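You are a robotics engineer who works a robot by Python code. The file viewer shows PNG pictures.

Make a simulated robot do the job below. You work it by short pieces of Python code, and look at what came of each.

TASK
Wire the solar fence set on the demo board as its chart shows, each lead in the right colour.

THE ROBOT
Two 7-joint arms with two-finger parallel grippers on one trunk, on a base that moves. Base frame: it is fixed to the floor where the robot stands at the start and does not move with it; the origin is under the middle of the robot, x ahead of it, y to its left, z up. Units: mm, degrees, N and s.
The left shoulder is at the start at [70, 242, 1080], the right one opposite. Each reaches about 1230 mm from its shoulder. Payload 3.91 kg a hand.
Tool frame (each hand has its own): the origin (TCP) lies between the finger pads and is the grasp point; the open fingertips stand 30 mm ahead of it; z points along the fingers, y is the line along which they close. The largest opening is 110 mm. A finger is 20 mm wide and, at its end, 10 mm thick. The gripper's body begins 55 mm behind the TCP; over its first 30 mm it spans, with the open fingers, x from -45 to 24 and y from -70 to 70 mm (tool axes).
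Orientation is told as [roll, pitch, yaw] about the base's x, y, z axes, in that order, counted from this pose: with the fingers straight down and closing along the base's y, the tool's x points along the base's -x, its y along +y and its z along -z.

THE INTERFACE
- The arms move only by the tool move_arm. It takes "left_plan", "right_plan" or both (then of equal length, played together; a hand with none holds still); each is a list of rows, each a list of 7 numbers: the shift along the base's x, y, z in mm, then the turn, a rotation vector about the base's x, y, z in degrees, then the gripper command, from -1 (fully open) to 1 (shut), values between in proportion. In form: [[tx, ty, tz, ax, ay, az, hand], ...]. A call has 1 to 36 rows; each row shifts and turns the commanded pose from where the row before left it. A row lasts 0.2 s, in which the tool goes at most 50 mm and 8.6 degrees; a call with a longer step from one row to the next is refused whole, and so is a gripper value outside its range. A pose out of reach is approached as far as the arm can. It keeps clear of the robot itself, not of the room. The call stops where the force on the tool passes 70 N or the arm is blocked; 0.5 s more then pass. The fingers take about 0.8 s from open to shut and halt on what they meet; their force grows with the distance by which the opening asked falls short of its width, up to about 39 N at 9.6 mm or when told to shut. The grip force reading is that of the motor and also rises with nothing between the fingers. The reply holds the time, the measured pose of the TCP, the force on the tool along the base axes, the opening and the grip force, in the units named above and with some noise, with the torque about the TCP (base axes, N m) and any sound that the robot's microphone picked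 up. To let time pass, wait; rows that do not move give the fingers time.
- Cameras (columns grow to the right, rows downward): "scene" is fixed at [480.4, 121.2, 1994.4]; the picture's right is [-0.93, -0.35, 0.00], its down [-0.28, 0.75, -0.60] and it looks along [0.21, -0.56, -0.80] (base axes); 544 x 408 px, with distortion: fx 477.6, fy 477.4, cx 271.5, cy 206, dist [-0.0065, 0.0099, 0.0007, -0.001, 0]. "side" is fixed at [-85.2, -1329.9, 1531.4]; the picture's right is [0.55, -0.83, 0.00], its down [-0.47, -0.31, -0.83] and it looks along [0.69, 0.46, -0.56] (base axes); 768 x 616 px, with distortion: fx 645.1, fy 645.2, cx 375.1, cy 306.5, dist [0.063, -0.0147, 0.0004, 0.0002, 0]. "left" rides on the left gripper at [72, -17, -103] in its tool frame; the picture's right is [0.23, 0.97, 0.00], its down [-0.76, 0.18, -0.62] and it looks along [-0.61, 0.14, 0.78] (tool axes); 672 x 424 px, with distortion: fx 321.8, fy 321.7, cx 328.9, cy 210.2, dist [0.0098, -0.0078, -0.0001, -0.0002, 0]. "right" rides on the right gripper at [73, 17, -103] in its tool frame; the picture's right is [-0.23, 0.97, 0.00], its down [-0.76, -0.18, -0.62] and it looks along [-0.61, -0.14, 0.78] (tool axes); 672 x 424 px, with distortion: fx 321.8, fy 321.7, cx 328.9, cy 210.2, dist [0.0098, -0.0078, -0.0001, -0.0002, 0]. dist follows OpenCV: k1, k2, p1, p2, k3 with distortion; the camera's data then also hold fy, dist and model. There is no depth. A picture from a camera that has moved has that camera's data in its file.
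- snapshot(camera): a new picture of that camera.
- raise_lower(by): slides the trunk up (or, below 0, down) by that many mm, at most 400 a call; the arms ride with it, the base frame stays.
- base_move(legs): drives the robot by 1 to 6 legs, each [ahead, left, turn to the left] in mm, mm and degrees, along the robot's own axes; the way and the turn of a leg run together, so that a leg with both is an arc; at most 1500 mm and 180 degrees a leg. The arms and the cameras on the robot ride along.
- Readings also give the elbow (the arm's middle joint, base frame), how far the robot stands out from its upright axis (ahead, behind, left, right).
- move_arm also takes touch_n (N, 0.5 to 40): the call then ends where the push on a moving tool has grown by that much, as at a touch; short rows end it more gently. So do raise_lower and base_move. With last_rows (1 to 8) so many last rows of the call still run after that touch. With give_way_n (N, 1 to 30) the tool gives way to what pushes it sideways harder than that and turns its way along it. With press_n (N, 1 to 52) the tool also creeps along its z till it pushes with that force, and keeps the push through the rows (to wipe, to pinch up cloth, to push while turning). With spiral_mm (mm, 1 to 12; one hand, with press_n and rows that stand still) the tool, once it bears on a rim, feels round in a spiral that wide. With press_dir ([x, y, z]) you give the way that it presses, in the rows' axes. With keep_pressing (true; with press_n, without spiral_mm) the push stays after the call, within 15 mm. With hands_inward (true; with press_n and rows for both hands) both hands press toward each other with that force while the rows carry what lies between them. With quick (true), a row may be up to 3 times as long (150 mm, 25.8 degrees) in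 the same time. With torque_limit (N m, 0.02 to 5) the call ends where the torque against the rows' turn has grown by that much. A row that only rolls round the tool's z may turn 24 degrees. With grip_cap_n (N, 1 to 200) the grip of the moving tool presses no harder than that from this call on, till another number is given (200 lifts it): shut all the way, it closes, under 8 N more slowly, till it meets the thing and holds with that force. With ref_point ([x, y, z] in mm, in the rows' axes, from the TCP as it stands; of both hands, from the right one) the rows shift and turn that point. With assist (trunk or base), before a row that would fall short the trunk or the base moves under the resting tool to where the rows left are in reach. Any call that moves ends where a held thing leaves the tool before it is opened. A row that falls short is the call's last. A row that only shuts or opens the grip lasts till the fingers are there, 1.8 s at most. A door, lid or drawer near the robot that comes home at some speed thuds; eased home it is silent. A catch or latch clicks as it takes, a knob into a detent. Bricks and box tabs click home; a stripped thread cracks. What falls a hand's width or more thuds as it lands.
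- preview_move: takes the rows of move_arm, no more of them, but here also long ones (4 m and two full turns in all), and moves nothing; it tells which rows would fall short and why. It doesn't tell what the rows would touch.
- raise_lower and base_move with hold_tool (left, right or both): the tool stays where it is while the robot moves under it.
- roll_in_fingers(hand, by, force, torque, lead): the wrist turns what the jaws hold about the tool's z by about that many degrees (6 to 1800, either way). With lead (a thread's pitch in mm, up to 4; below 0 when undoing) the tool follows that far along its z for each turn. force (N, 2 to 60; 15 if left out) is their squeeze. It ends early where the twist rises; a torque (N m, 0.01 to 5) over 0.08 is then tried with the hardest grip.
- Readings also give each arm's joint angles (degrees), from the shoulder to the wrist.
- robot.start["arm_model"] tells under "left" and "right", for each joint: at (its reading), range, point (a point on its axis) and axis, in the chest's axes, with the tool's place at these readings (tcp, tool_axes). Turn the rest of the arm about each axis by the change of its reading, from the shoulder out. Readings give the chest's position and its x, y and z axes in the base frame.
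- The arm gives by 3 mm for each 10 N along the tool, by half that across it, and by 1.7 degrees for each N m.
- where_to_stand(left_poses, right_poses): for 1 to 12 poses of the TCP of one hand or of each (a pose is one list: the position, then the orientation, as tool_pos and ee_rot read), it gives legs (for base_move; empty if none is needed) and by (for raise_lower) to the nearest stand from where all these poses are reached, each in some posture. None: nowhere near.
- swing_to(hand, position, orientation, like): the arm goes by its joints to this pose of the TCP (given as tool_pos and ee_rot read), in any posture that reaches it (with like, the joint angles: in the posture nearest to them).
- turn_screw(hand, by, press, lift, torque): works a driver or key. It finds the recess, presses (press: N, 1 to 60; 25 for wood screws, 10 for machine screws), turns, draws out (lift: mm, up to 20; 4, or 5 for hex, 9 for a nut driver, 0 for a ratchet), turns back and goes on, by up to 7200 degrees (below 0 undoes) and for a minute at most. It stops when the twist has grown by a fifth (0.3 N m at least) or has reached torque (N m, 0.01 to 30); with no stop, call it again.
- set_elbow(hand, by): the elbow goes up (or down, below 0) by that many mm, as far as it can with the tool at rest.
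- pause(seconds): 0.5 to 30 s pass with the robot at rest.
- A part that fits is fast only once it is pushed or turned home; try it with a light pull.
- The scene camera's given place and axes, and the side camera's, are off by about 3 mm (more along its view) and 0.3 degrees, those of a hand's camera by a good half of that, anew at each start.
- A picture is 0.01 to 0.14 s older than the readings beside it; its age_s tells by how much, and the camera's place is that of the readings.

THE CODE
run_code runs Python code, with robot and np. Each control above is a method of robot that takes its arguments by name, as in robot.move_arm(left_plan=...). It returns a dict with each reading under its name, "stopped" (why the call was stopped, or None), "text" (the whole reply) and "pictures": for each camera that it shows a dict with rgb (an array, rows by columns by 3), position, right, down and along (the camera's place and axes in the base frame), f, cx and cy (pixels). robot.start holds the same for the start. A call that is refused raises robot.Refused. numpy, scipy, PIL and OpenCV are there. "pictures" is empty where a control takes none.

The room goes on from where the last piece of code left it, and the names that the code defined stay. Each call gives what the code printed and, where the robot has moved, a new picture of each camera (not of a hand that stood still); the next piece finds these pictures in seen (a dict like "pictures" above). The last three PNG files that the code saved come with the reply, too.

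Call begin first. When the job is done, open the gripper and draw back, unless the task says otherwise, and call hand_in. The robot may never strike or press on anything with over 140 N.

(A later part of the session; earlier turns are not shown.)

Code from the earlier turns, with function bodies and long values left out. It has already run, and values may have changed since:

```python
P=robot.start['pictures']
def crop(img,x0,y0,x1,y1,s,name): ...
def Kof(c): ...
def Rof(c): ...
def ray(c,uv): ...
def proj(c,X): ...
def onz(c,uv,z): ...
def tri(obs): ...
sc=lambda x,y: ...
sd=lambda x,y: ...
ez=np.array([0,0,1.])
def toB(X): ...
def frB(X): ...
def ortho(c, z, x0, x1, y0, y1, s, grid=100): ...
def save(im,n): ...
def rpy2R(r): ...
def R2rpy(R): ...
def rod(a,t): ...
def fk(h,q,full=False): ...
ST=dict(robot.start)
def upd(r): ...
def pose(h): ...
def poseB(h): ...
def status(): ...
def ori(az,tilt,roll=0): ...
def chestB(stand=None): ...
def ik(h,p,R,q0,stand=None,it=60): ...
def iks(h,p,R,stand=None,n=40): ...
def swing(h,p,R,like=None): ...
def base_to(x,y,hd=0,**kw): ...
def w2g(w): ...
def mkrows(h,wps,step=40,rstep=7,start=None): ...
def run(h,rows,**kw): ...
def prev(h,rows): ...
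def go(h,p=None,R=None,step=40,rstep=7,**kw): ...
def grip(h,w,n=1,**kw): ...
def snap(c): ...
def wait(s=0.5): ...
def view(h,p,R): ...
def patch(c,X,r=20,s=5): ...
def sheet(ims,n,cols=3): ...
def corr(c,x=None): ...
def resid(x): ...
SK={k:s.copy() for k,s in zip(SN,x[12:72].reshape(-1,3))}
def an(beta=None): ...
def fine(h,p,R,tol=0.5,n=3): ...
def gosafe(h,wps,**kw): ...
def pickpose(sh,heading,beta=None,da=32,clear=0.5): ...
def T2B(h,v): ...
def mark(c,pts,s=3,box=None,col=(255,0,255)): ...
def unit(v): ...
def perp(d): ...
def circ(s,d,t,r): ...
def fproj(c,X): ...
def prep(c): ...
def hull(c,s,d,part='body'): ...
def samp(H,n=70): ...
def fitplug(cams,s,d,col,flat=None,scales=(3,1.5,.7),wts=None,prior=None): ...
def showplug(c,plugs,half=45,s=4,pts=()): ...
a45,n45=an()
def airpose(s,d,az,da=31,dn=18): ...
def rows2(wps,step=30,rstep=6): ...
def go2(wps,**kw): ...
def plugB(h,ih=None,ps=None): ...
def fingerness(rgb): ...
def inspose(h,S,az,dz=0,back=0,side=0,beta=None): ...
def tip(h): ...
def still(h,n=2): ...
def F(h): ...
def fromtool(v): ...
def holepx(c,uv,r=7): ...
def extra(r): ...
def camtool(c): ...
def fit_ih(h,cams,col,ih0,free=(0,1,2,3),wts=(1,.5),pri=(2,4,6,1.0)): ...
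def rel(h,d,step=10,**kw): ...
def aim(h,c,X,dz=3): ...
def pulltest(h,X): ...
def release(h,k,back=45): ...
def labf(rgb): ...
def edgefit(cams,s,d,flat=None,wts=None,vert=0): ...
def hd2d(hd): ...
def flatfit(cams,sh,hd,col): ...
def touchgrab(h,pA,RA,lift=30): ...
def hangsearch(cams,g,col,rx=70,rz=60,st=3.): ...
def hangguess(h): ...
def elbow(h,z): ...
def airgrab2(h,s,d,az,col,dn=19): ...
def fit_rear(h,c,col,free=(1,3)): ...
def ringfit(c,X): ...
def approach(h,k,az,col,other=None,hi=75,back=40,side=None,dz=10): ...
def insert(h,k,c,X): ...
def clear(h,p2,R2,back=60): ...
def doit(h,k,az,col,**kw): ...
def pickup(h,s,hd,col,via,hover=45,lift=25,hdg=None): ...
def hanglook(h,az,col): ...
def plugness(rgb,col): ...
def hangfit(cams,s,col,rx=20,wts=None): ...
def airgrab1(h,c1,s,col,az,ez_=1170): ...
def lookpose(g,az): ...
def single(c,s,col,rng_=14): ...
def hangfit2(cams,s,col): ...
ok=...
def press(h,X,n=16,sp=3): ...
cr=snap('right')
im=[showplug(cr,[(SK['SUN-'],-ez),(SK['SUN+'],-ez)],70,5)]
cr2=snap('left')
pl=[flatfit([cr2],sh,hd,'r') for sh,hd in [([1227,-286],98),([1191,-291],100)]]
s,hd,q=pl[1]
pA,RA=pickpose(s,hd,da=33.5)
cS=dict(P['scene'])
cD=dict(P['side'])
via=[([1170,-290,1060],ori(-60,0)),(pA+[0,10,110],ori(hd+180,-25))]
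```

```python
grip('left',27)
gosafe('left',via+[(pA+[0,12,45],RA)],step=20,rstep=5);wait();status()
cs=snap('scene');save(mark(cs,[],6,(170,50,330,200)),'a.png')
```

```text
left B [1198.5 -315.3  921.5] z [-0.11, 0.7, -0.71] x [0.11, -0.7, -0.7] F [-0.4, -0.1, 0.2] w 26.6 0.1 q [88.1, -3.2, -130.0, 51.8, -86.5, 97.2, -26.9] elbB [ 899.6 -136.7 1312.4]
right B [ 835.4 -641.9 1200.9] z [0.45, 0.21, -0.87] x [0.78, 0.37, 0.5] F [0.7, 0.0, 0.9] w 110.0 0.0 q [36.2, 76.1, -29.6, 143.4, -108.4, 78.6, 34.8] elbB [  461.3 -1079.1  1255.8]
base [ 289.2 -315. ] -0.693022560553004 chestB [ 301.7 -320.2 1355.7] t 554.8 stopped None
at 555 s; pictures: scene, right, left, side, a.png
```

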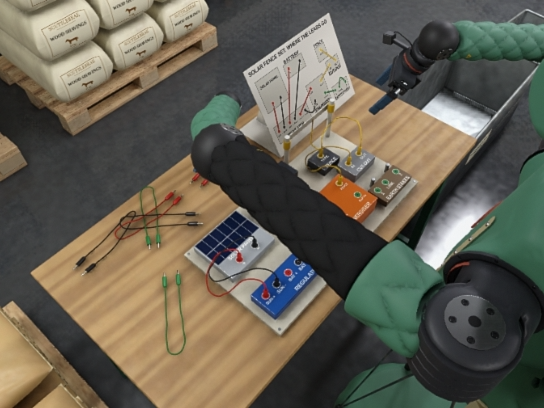

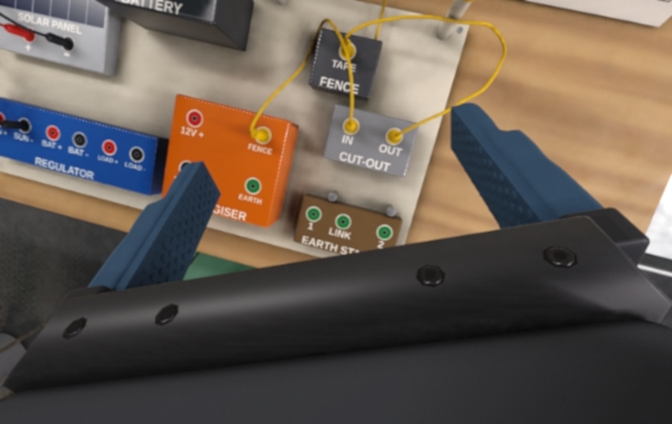

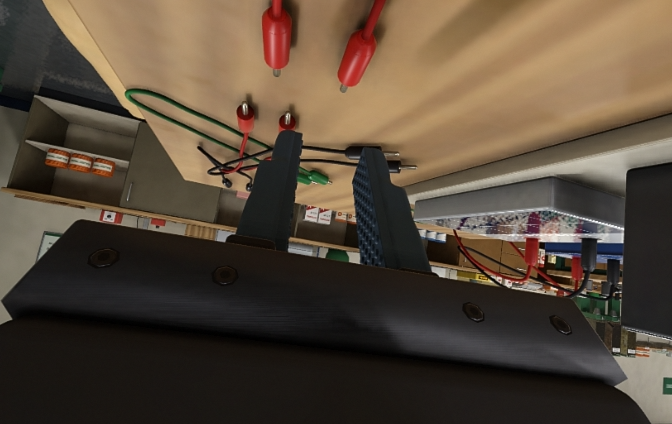

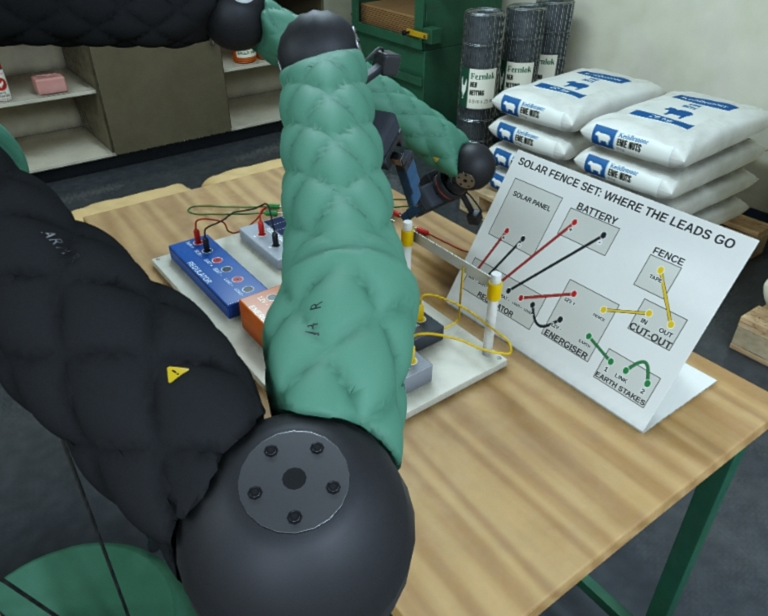

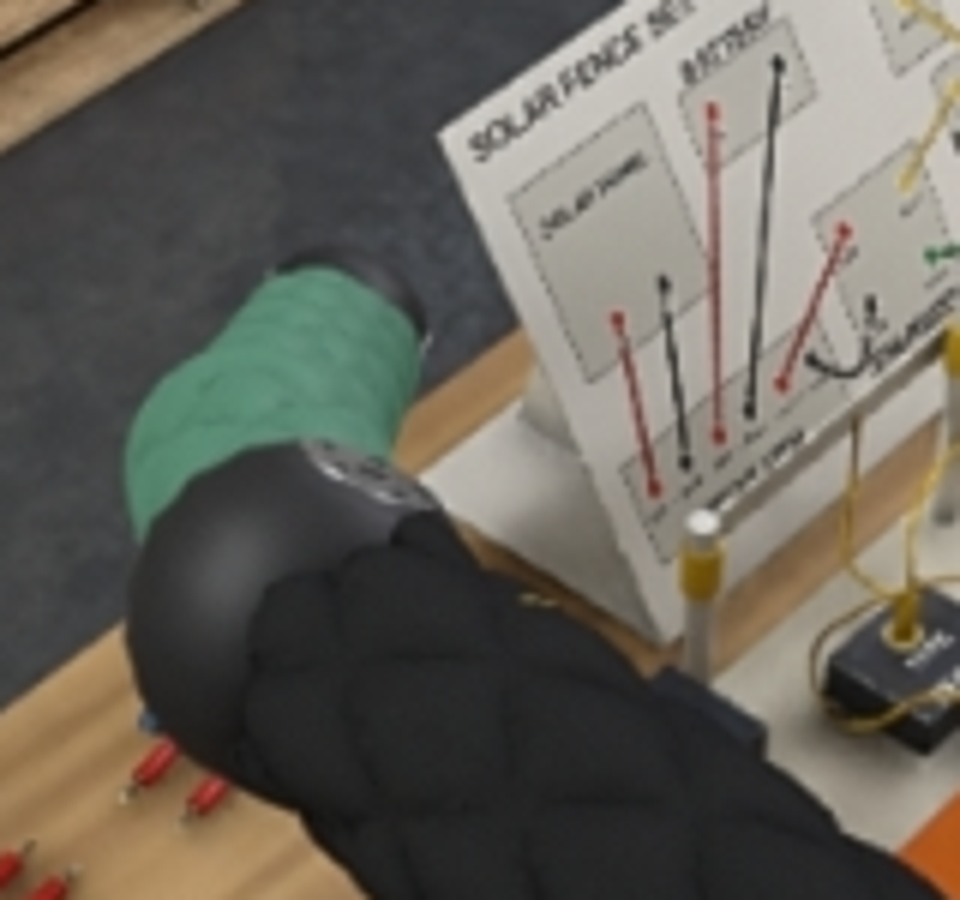

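```python
im=pickup('left',s,hd,'r',[]);sheet(im,'a.png',3)
if 9<ST['left_grip_width']<12:
    ok=gosafe('left',[([1195,-310,1040],ori(-80,-20)),([1180,-290,1240],ori(-60,0)),([1150,-270,1425],ori(-40,12))],step=20,rstep=5)
wait();status()
```

```text
refit [-0.7  3.7  0. ] 0.1 0.58
touch True [-1.5 -0.7 -0.7] [ 0.1 -0.1 -0.5]
w 10.1 39.0 [-1.2 -1.2  0. ]
w 10.1 [ 0.1  0.1 -0.4]
[33.  22.2  0.  -0.3]
left B [1151.4 -271.7 1427.1] z [0.16, -0.13, -0.98] x [0.75, -0.63, 0.21] F [1.0, -0.3, -0.4] w 10.1 38.9 q [115.0, 29.5, -98.4, 86.7, -72.8, 83.6, 17.6] elbB [ 812.   157.1 1560.7]
right B [ 835.5 -642.9 1201.7] z [0.45, 0.21, -0.87] x [0.79, 0.36, 0.5] F [0.0, -0.6, 0.6] w 110.0 0.0 q [35.8, 76.5, -29.6, 143.2, -108.4, 78.0, 34.5] elbB [  457.9 -1079.7  1260.5]
base [ 289.2 -315. ] -0.693022560553004 chestB [ 299.3 -316.5 1356.5] t 571.7 stopped None
at 572 s; pictures: scene, left, side, a.png
```

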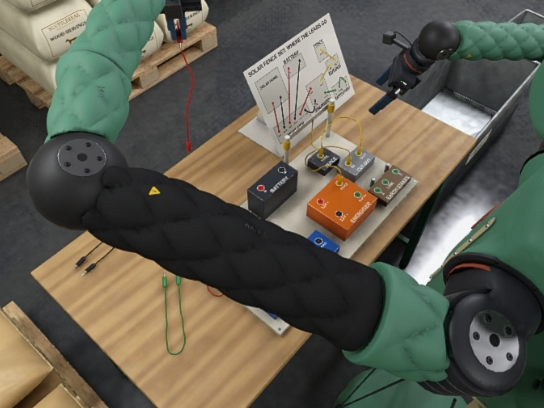

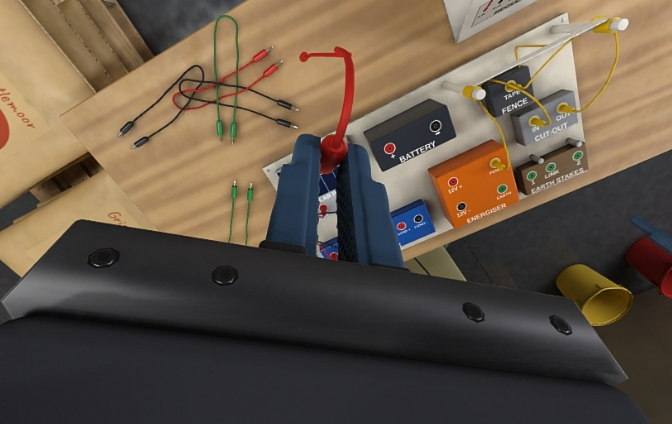

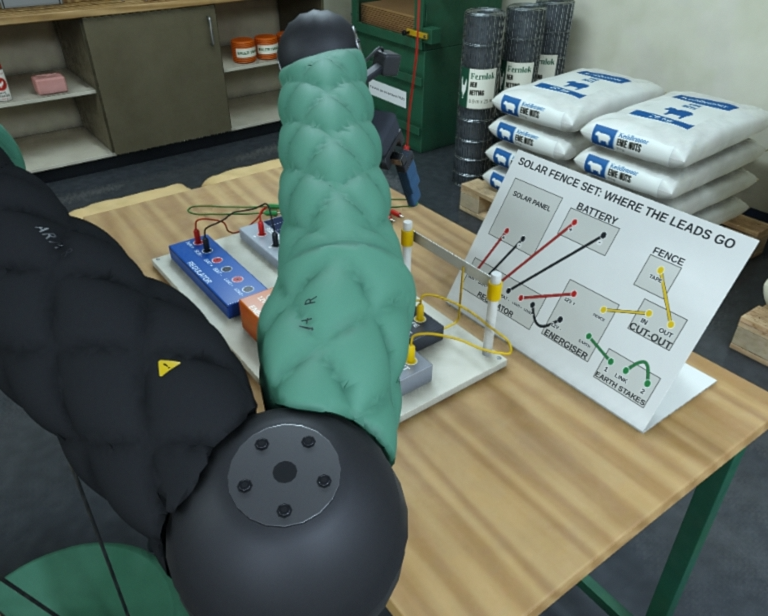

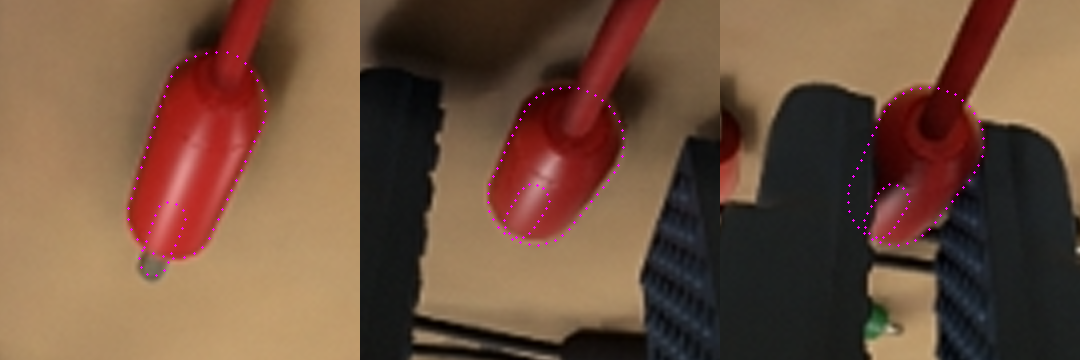

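```python
def airgrab1(h,c1,s,col,az,ez_=1170):
    pG,RG=airpose(s,-ez,az,da=33.5)
    gosafe(h,[(pG-RG@n45*45,RG)],step=25)
    if ST[h+'_elbow'][2]<ez_-40: elbow(h,ez_)
    wait(1.5)
    c3=snap(h);cs=snap('scene');cd=snap('side');s=hangfit2([c1,c3,cs,cd],s,col);d=-ez
    return s,d,c3,[showplug(c1,[(s,d)]),showplug(c3,[(s,d)]),showplug(cs,[(s,d)],18,10),showplug(cd,[(s,d)],18,10)]
gosafe('left',[([1080,-130,1435],ori(-40,10))],step=12)
base_to(130,-190)
gosafe('left',[([790,60,1425],ori(-40,5))],step=12)
c1,s,q=hanglook('right',45,'r')
if q>.5:
    s,d,c3,im=airgrab1('right',c1,s,'r',45);sheet(im,'a.png',4)
status()
```

```text
guess [ 831.    24.7 1019.2] found [ 839.    32.7 1013.2] 0.9967337387932671 elb [ 543.4 -602.9  979.2]
   right miss 1.1 depth 7.7 (np.float32(0.93), np.float64(-1.3))
   right miss 0.7 depth 4.3 (np.float32(0.94), np.float64(-1.3))
   scene miss 1.3 depth 0.1 (np.float32(0.55), 0)
   ('side', 'skip', np.float32(0.0))
hang [ 838.1   31.2 1013. ]
left B [ 790.7   62.7 1424.1] z [0.06, -0.06, -1.0] x [0.76, -0.64, 0.09] F [-0.8, -0.1, 0.0] w 10.0 39.1 q [121.7, 55.9, -98.4, 115.0, -68.3, 93.7, 20.1] elbB [ 491.6  481.7 1527.5]
right B [ 790.9  -12.1 1044.9] z [0.5, 0.5, -0.71] x [0.5, 0.5, 0.71] F [0.0, -0.5, 0.0] w 46.6 0.1 q [69.3, 22.7, -88.8, 116.5, -146.5, 63.5, 55.4] elbB [ 673.  -607.3 1176.8]
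base [ 123.4 -186.7] -0.7930225605530055 chestB [ 138.  -181.7 1358. ] t 596.7 stopped None
at 597 s; pictures: scene, right, left, side, a.png
```

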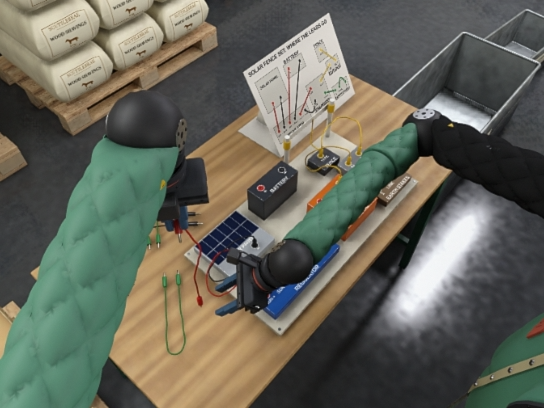

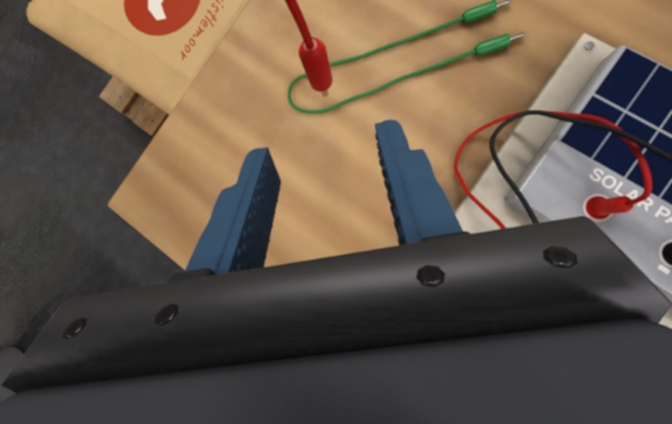

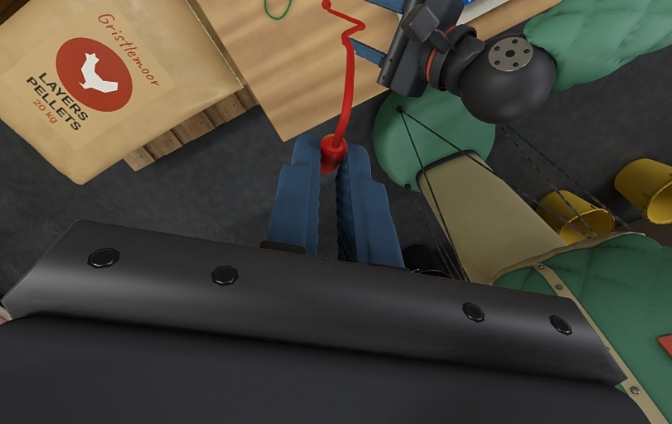

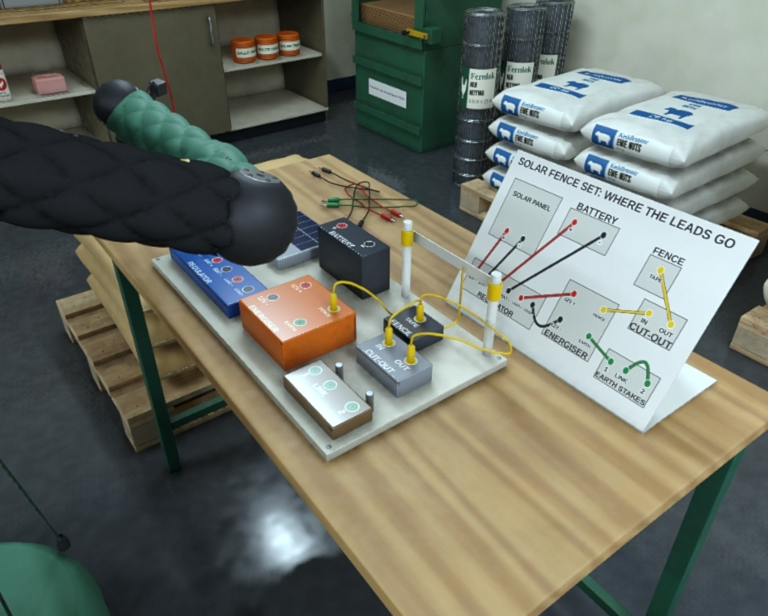

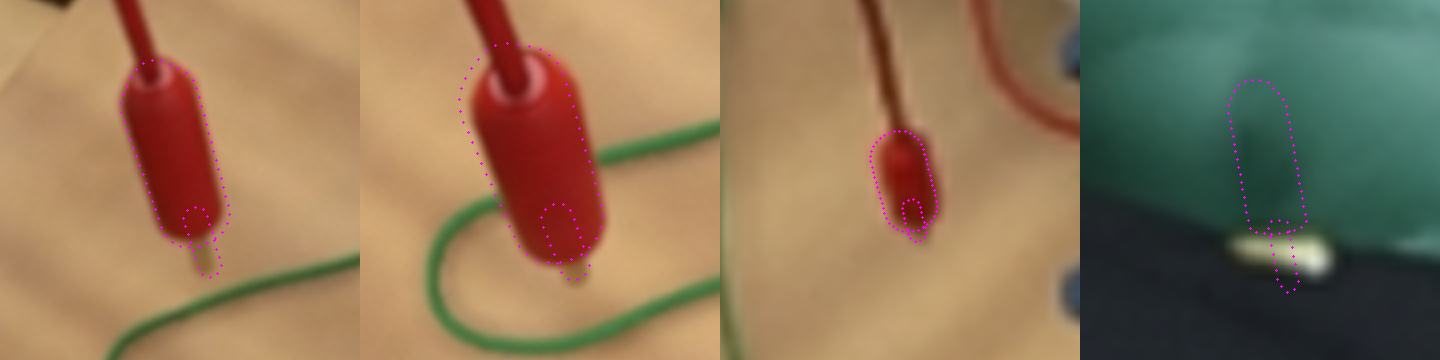

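```python
c4,c5=airgrab2('right',s+[0,0,1],d,45,'r')
im=[showplug(c4,[(s,d)]),showplug(c5,[plugB('right',None,camtool(c5))])]
if 9<ST['right_grip_width']<12:
    go2([{'left':([770,50,1300],ori(-35,20)),'right':([830,-130,1090],ori(40,45))},{'left':([780,-90,1110],ori(-25,45)),'right':([850,-310,1110],ori(25,45))}],step=20,rstep=4);wait(1);status()
    cl=snap('left');cr=snap('right')
    im+=[showplug(cl,[plugB('right',None,camtool(cr))]),showplug(cr,[plugB('left',None,camtool(cl))])]
sheet(im,'a.png',4)
```

```text
w 10.3 38.7 [0.4 0.3 0.2]
[33.  18.   0.  -0.3]
left B [ 779.4  -92.8 1109.1] z [0.64, -0.3, -0.71] x [0.64, -0.3, 0.71] F [0.8, 0.0, -0.2] w 10.0 39.4 q [90.8, 50.8, -106.1, 134.8, -146.0, 61.5, 77.0] elbB [ 571.3  448.  1354.5]
right B [ 849.2 -307.  1111.7] z [0.65, 0.3, -0.7] x [0.64, 0.3, 0.71] F [0.7, -0.9, -0.1] w 10.3 39.0 q [72.0, 51.3, -82.5, 126.2, -140.2, 62.9, 57.3] elbB [ 541.9 -831.4 1250. ]
base [ 123.4 -186.7] -0.7930225605530055 chestB [ 138.4 -186.4 1357.5] t 608.0 stopped None
at 608 s; pictures: scene, right, left, side, a.png
```

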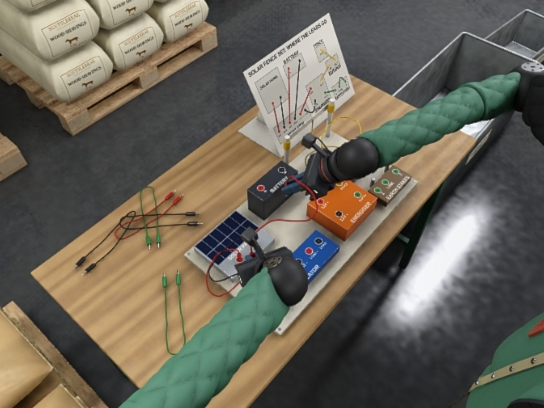

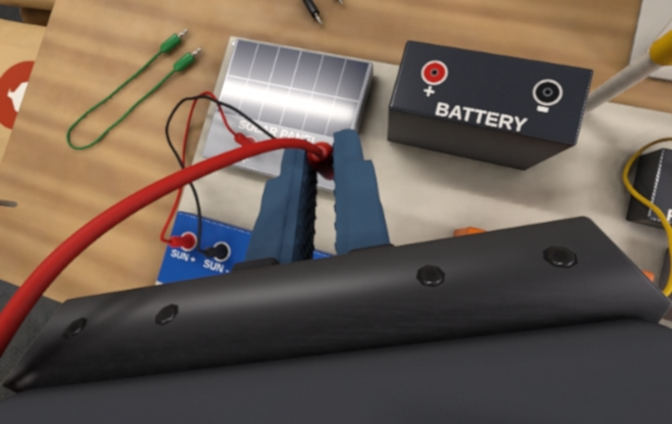

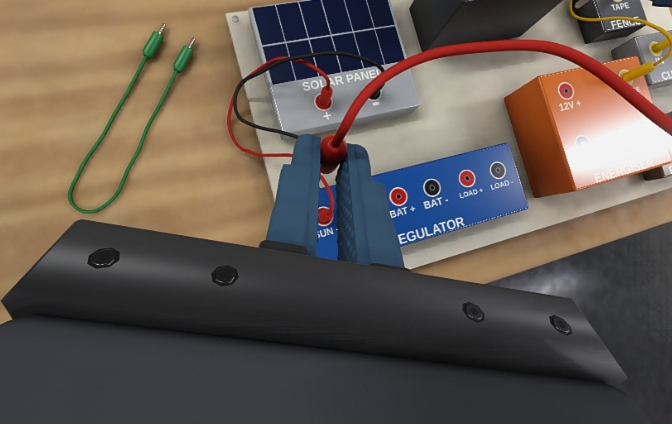

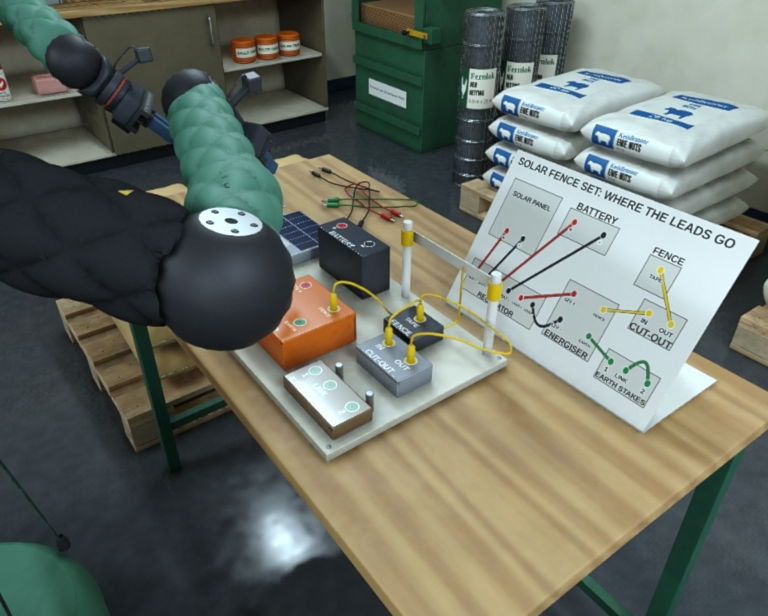

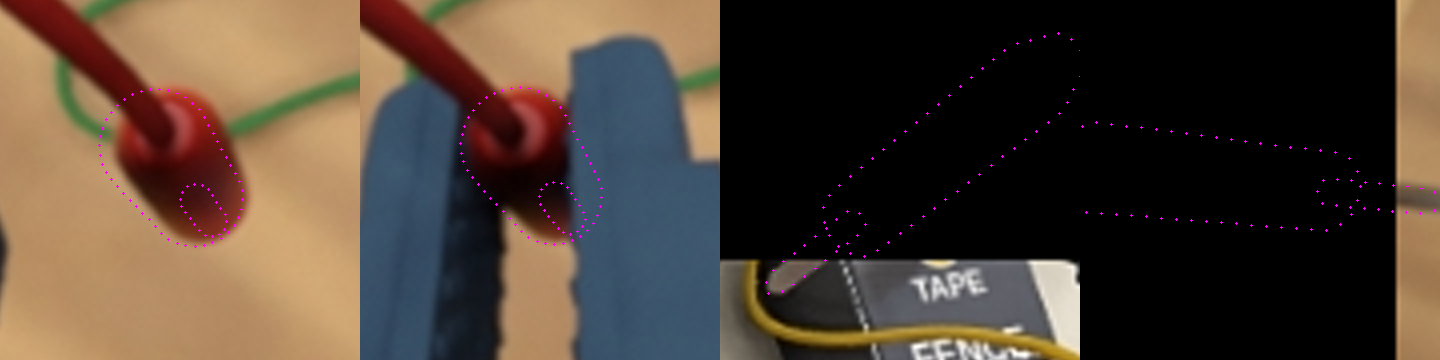

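```python
go2([{'left':([780,-20,1130],ori(-15,10)),'right':([860,-340,1130],ori(20,10))}],step=15,rstep=4);wait(.7)
cs1=snap('scene')
go2([{'left':([780,-110,1110],ori(-15,20)),'right':([870,-320,1110],ori(25,20))},{'left':([770,-120,1090],ori(-20,45)),'right':([880,-330,1090],ori(25,45))}],step=15,rstep=4);wait(1);status()
cs=snap('scene');sheet([mark(cs1,[],3,(150,100,400,340)),mark(cs,[],3,(150,100,400,340))],'a.png',2)
```

```text
left B [ 770.3 -120.7 1087.9] z [0.66, -0.24, -0.71] x [0.67, -0.24, 0.7] F [-0.1, -0.6, -0.6] w 10.0 38.3 q [90.6, 45.2, -109.0, 134.4, -149.6, 67.7, 86.7] elbB [ 607.   409.5 1353.6]
right B [ 879.7 -330.3 1090.4] z [0.64, 0.3, -0.71] x [0.64, 0.3, 0.71] F [0.6, 0.3, -0.7] w 10.3 39.0 q [70.6, 52.2, -82.6, 122.0, -139.3, 58.7, 53.5] elbB [ 529.8 -839.1 1245.3]
base [ 123.4 -186.7] -0.7930225605530055 chestB [ 138.4 -186.2 1359.3] t 616.6 stopped None
at 617 s; pictures: scene, right, left, side, a.png
```

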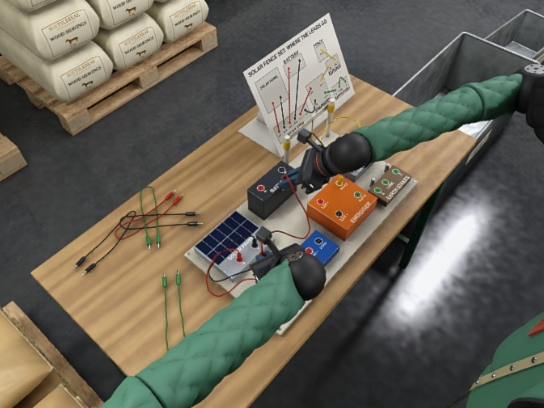

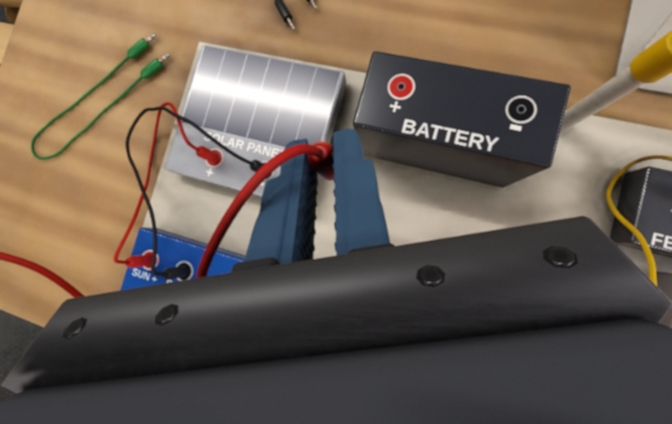

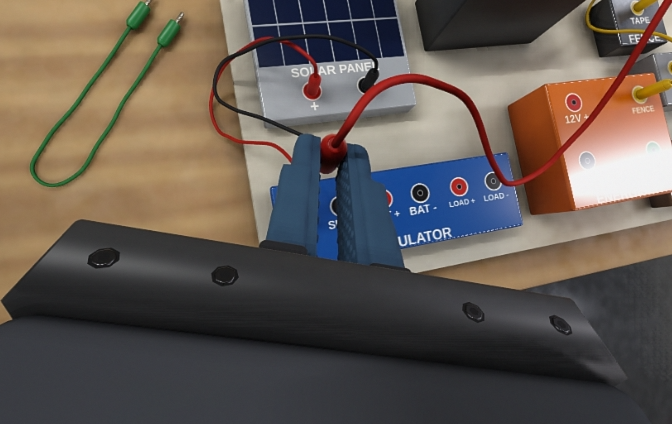

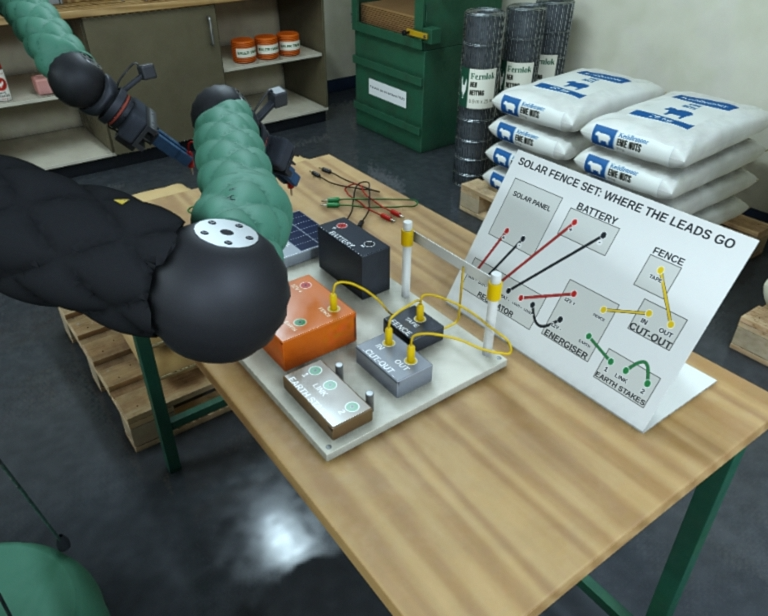

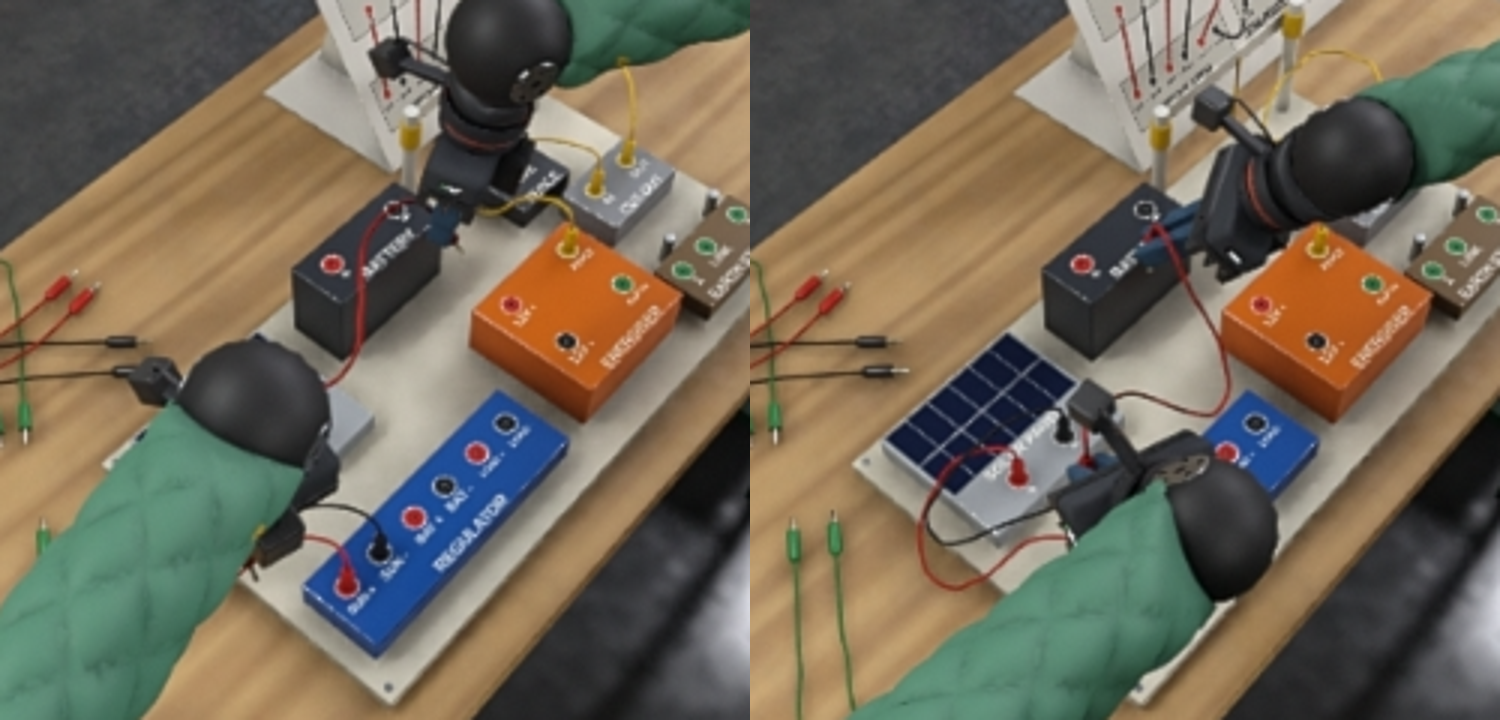

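```python
ok,im=doit('right','B+',30,'r',other=([790,-130,1070],ori(-25,45)),hi=60)
if ok:
    p,R=poseB('right');gosafe('right',[(p-R[:,2]*50+[0,-20,0],None),([800,-480,1150],ori(30,35))],step=25)
sheet(im,'a.png',3);status()
```

```text
ring [0.8 0.3 0. ] 0.03 26 9.09 ih [33.  18.2  0.  -0.3] was [33.  18.   0.  -0.3] elb [ 609.5  411.6 1343.5] [ 525.7 -834.6 1221.2]
STOP right stopped in row 5 (right hand): it sank and bears again, or is held from two sides; the commanded pose is now the measured one
["right joints allow a turn about the tool's z of: [200.0, -270.0]", 'the right tool went since the first touch: [-0.3, -0.4, -6.3]', 'heard: snap']
tip [ -0.8   0.7 -14.7] [ -1.8  -0.1 -14.7] F [-0.8 -0.4  2.2] w 10.3
pull held True rise 0.0 F [-2.5  0.4 -2.5] after -0.0 []
B+ IN
left B [ 788.9 -129.7 1073.1] z [0.65, -0.3, -0.7] x [0.64, -0.3, 0.71] F [0.6, 0.3, 0.4] w 10.0 39.0 q [90.1, 45.1, -109.3, 131.3, -149.8, 61.1, 81.6] elbB [ 608.1  411.2 1342.5]
right B [ 801.8 -482.1 1147.2] z [0.49, 0.28, -0.82] x [0.71, 0.41, 0.57] F [0.1, -0.3, 0.5] w 25.4 0.1 q [76.9, 71.1, -80.8, 128.9, -113.0, 59.5, 31.6] elbB [ 393.9 -929.6 1313.4]
base [ 123.4 -186.7] -0.7930225605530055 chestB [ 136.3 -190.  1352. ] t 637.1 stopped None
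at 637 s; pictures: scene, right, left, side, a.png
```

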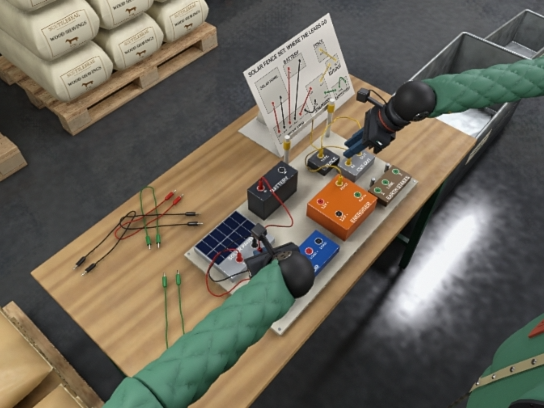

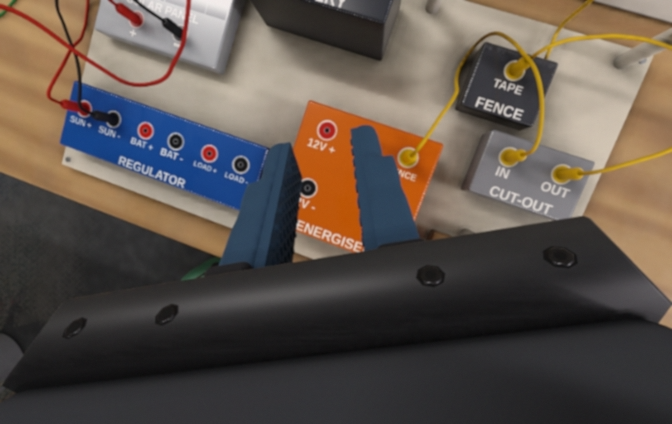

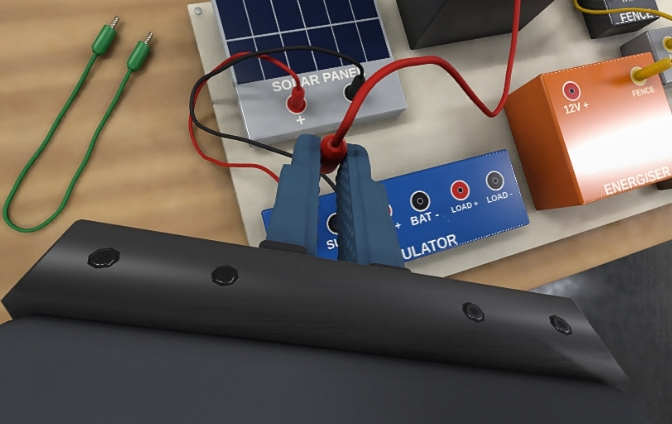

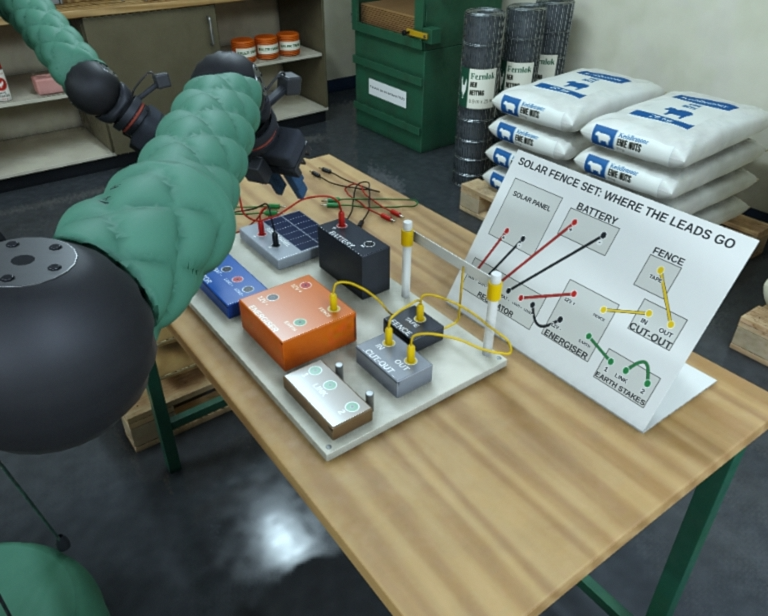

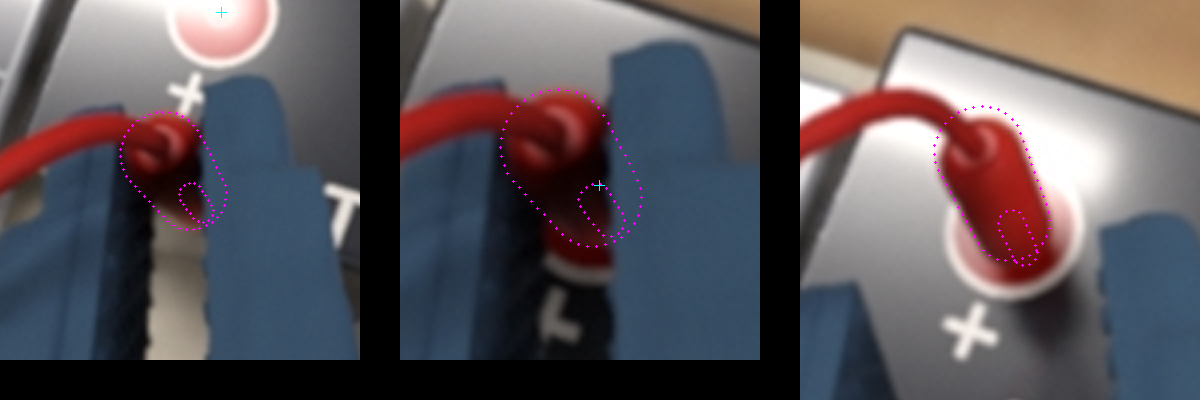

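```python
ok,im=doit('left','BAT+',-22,'r')
if ok: clear('left',[720,-20,1130],ori(-20,30))
sheet(im,'a.png',3);status()
```

```text
ring [ 0.1 -0.   0. ] 0.04 48 9.11 ih [33.  22.5  0.  -0.6] was [33.  22.2  0.  -0.3] elb [ 692.2  278.7 1334.9] [ 393.4 -932.5 1312.9]
['left hand out of reach, approached as far as the arm can: row 5 (row 5: joint 5 at its end (1 is at the shoulder); short by 0.0 mm and 0.0 degrees)', "left joints allow a turn about the tool's z of: [0.0, 0.0]", 'the left tool went since the first touch: [-0.3, -0.1, -1.3]']
tip [  0.4   1.6 -10. ] [ 0.8 -0.2 -9. ] F [-0.8 -1.7  4.6] w 10.0
BAT+ NOT IN
left B [ 760.4 -202.7  933.1] z [0.66, -0.27, -0.7] x [0.65, -0.26, 0.71] F [-1.3, -1.3, 4.6] w 10.0 38.5 q [85.0, 30.1, -121.6, 124.1, -165.1, 65.5, 101.6] elbB [ 680.1  293.9 1296.4]
right B [ 801.7 -482.2 1148.5] z [0.49, 0.28, -0.82] x [0.71, 0.41, 0.57] F [1.2, 0.2, 0.6] w 25.4 0.1 q [78.3, 71.0, -82.7, 128.9, -113.3, 58.9, 32.0] elbB [ 394.5 -929.7 1317.9]
base [ 123.4 -186.8] -0.7930225605530055 chestB [ 137.5 -189.7 1356.3] t 656.0 stopped None
at 656 s; pictures: scene, left, side, a.png
```

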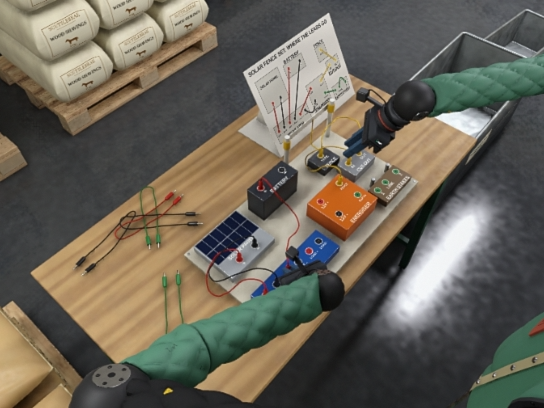

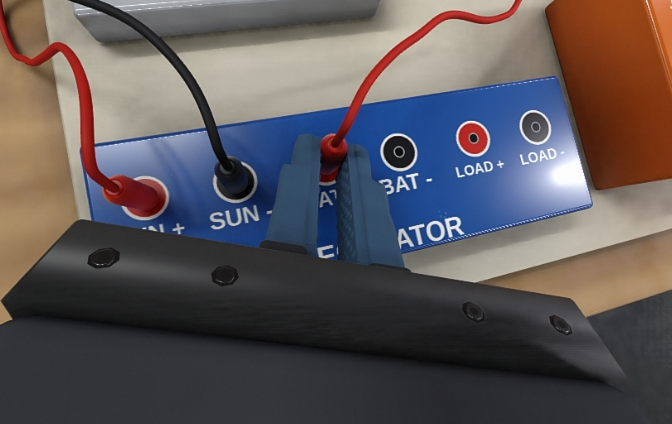

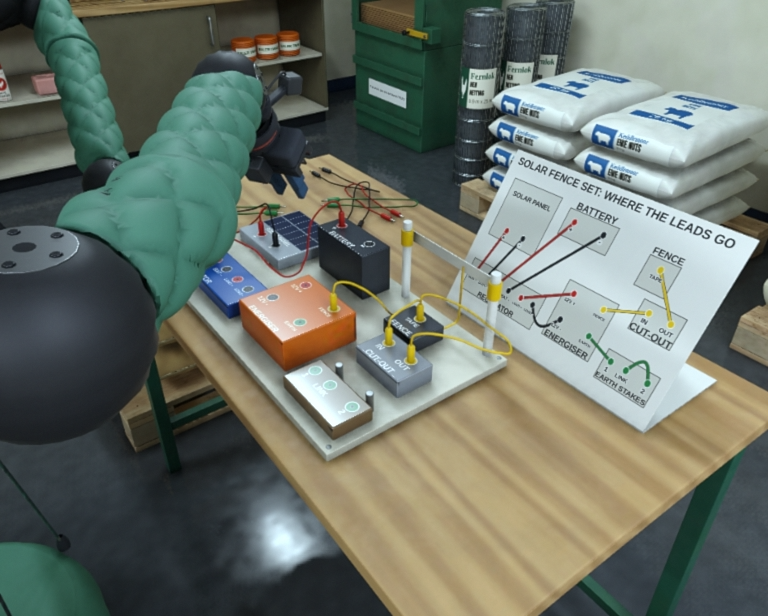

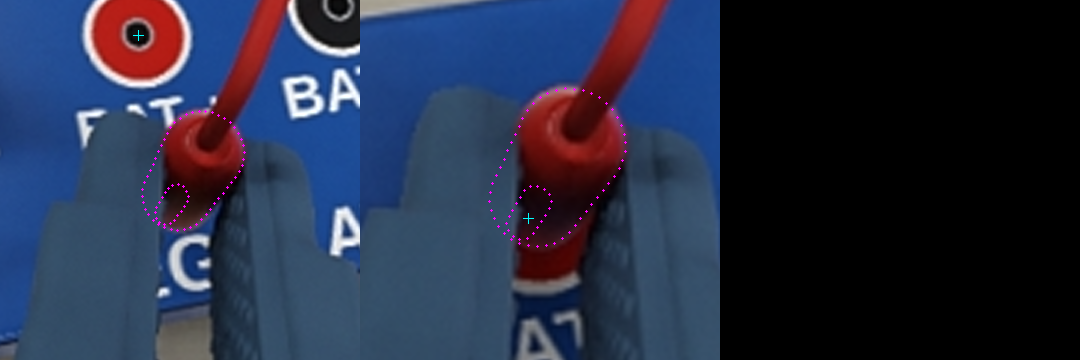

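```python
rel('left',[0,0,22],2);wait();print(tip('left')-SK['BAT+'],F('left'))
p,R=inspose('left',SK['BAT+'],-22,-15)
for stand in [(123,-187,1356,0),(123,-187,1270,0),(60,-187,1356,0),(60,-187,1270,0),(123,-300,1270,0),(60,-300,1270,0),(123,-300,1356,0)]:
    o=[(round(e[2]),round(q[4])) for m,q,e in iks('left',p,R,stand,n=25) if q[5]>0 and e[2]>1000]
    print(stand,sorted(set(o))[::3])
```

```text
[ 0.9  0.3 10.2] [-0.2 -0.8 -1.1]
(123, -187, 1356, 0) []
(123, -187, 1270, 0) [(1006, -159)]
(60, -187, 1356, 0) [(1087, -162), (1173, -161)]
(60, -187, 1270, 0) []
(123, -300, 1270, 0) [(1055, -156)]
(60, -300, 1270, 0) [(1005, -153)]
(123, -300, 1356, 0) []
at 659 s; pictures: scene, left, side
```

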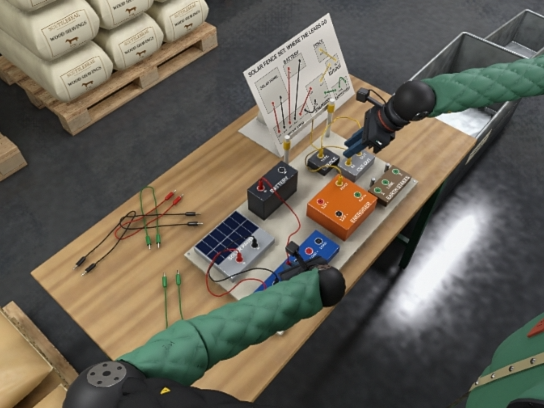

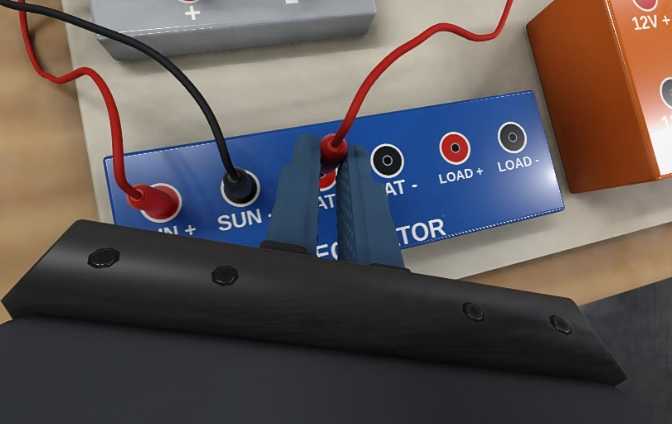

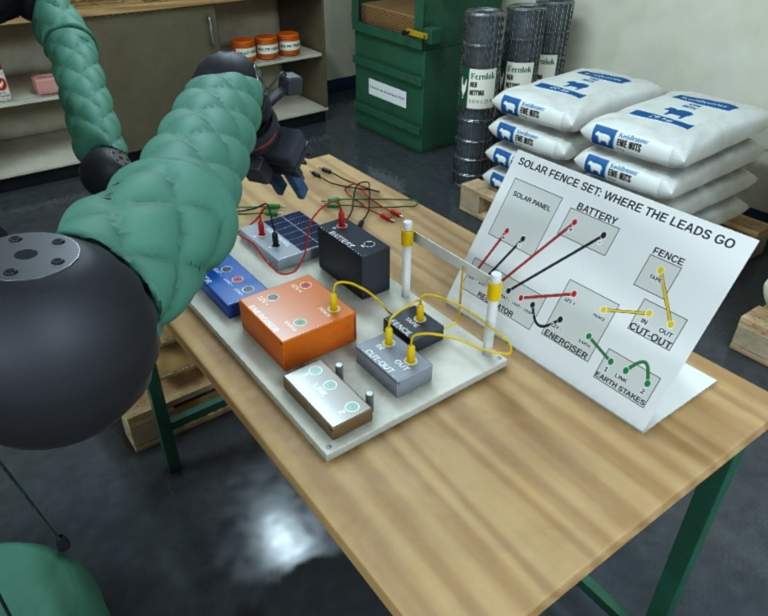

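```python
def trunk(z,hold='both'):
    dz=z-ST['chest position'][2]
    if abs(dz)<10: return
    kw={'hold_tool':hold} if hold else {}
    r=upd(robot.raise_lower(by=float(dz),**kw))
    if r['stopped']: print('STOP trunk',r['stopped'])
rel('left',[-25,10,30]);trunk(1260);status()
ok,im=doit('left','BAT+',-22,'r',hi=40);print(ST['left_joint angles'])
if ok: clear('left',[720,-20,1130],ori(-20,30))
sheet(im,'a.png',3);status()
```

```text
left B [ 735.1 -192.1  983.4] z [0.65, -0.26, -0.71] x [0.66, -0.27, 0.71] F [0.2, 0.3, 0.3] w 10.0 38.9 q [97.7, 33.3, -117.4, 135.0, -151.0, 69.2, 99.1] elbB [ 668.5  320.  1307.4]
right B [ 801.9 -481.5 1149. ] z [0.49, 0.28, -0.82] x [0.71, 0.41, 0.57] F [0.0, 0.3, 0.4] w 25.4 0.0 q [85.6, 70.9, -78.5, 128.9, -103.6, 65.9, 30.1] elbB [ 401.5 -930.9 1253.5]
base [ 123.4 -186.7] -0.7930225605530055 chestB [ 136.6 -189.6 1260.9] t 662.7 stopped None
ring [-1.6  0.6  0. ] 0.05 48 9.05 ih [33.  22.8  0.  -0.6] was [33.  22.5  0.  -0.6] elb [ 676.4  303.9 1281.7] [ 401.7 -928.6 1247.6]
STOP left stopped in row 5 (left hand): it sank and bears again, or is held from two sides; the commanded pose is now the measured one
["left joints allow a turn about the tool's z of: [310.0, -110.0]", 'the left tool went since the first touch: [-0.2, 0.3, -15.7]', 'heard: snap']
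tip [  1.9   0.2 -15.1] [  2.8   0.2 -14.4] F [-1.6  1.5  1.2] w 10.0
pull held True rise -0.0 F [ 0.   3.1 -2.7] after 0.0 []
BAT+ IN
[91.6, 33.7, -118.1, 134.9, -161.1, 72.3, 100.7]
left B [ 718.5  -19.5 1131.3] z [0.47, -0.18, -0.87] x [0.81, -0.3, 0.5] F [0.7, -0.1, -0.8] w 26.2 0.1 q [117.8, 57.4, -115.3, 140.2, -110.1, 64.0, 68.5] elbB [ 497.5  488.6 1397.4]
right B [ 802.  -481.3 1148.9] z [0.49, 0.28, -0.82] x [0.71, 0.41, 0.57] F [0.9, 0.1, 0.5] w 25.4 0.0 q [80.8, 70.6, -73.5, 128.6, -104.2, 67.1, 29.4] elbB [ 401.  -925.  1238.6]
base [ 123.4 -186.7] -0.7930225605530055 chestB [ 135.4 -186.8 1261.8] t 681.6 stopped None
at 682 s; pictures: scene, left, side, a.png
```

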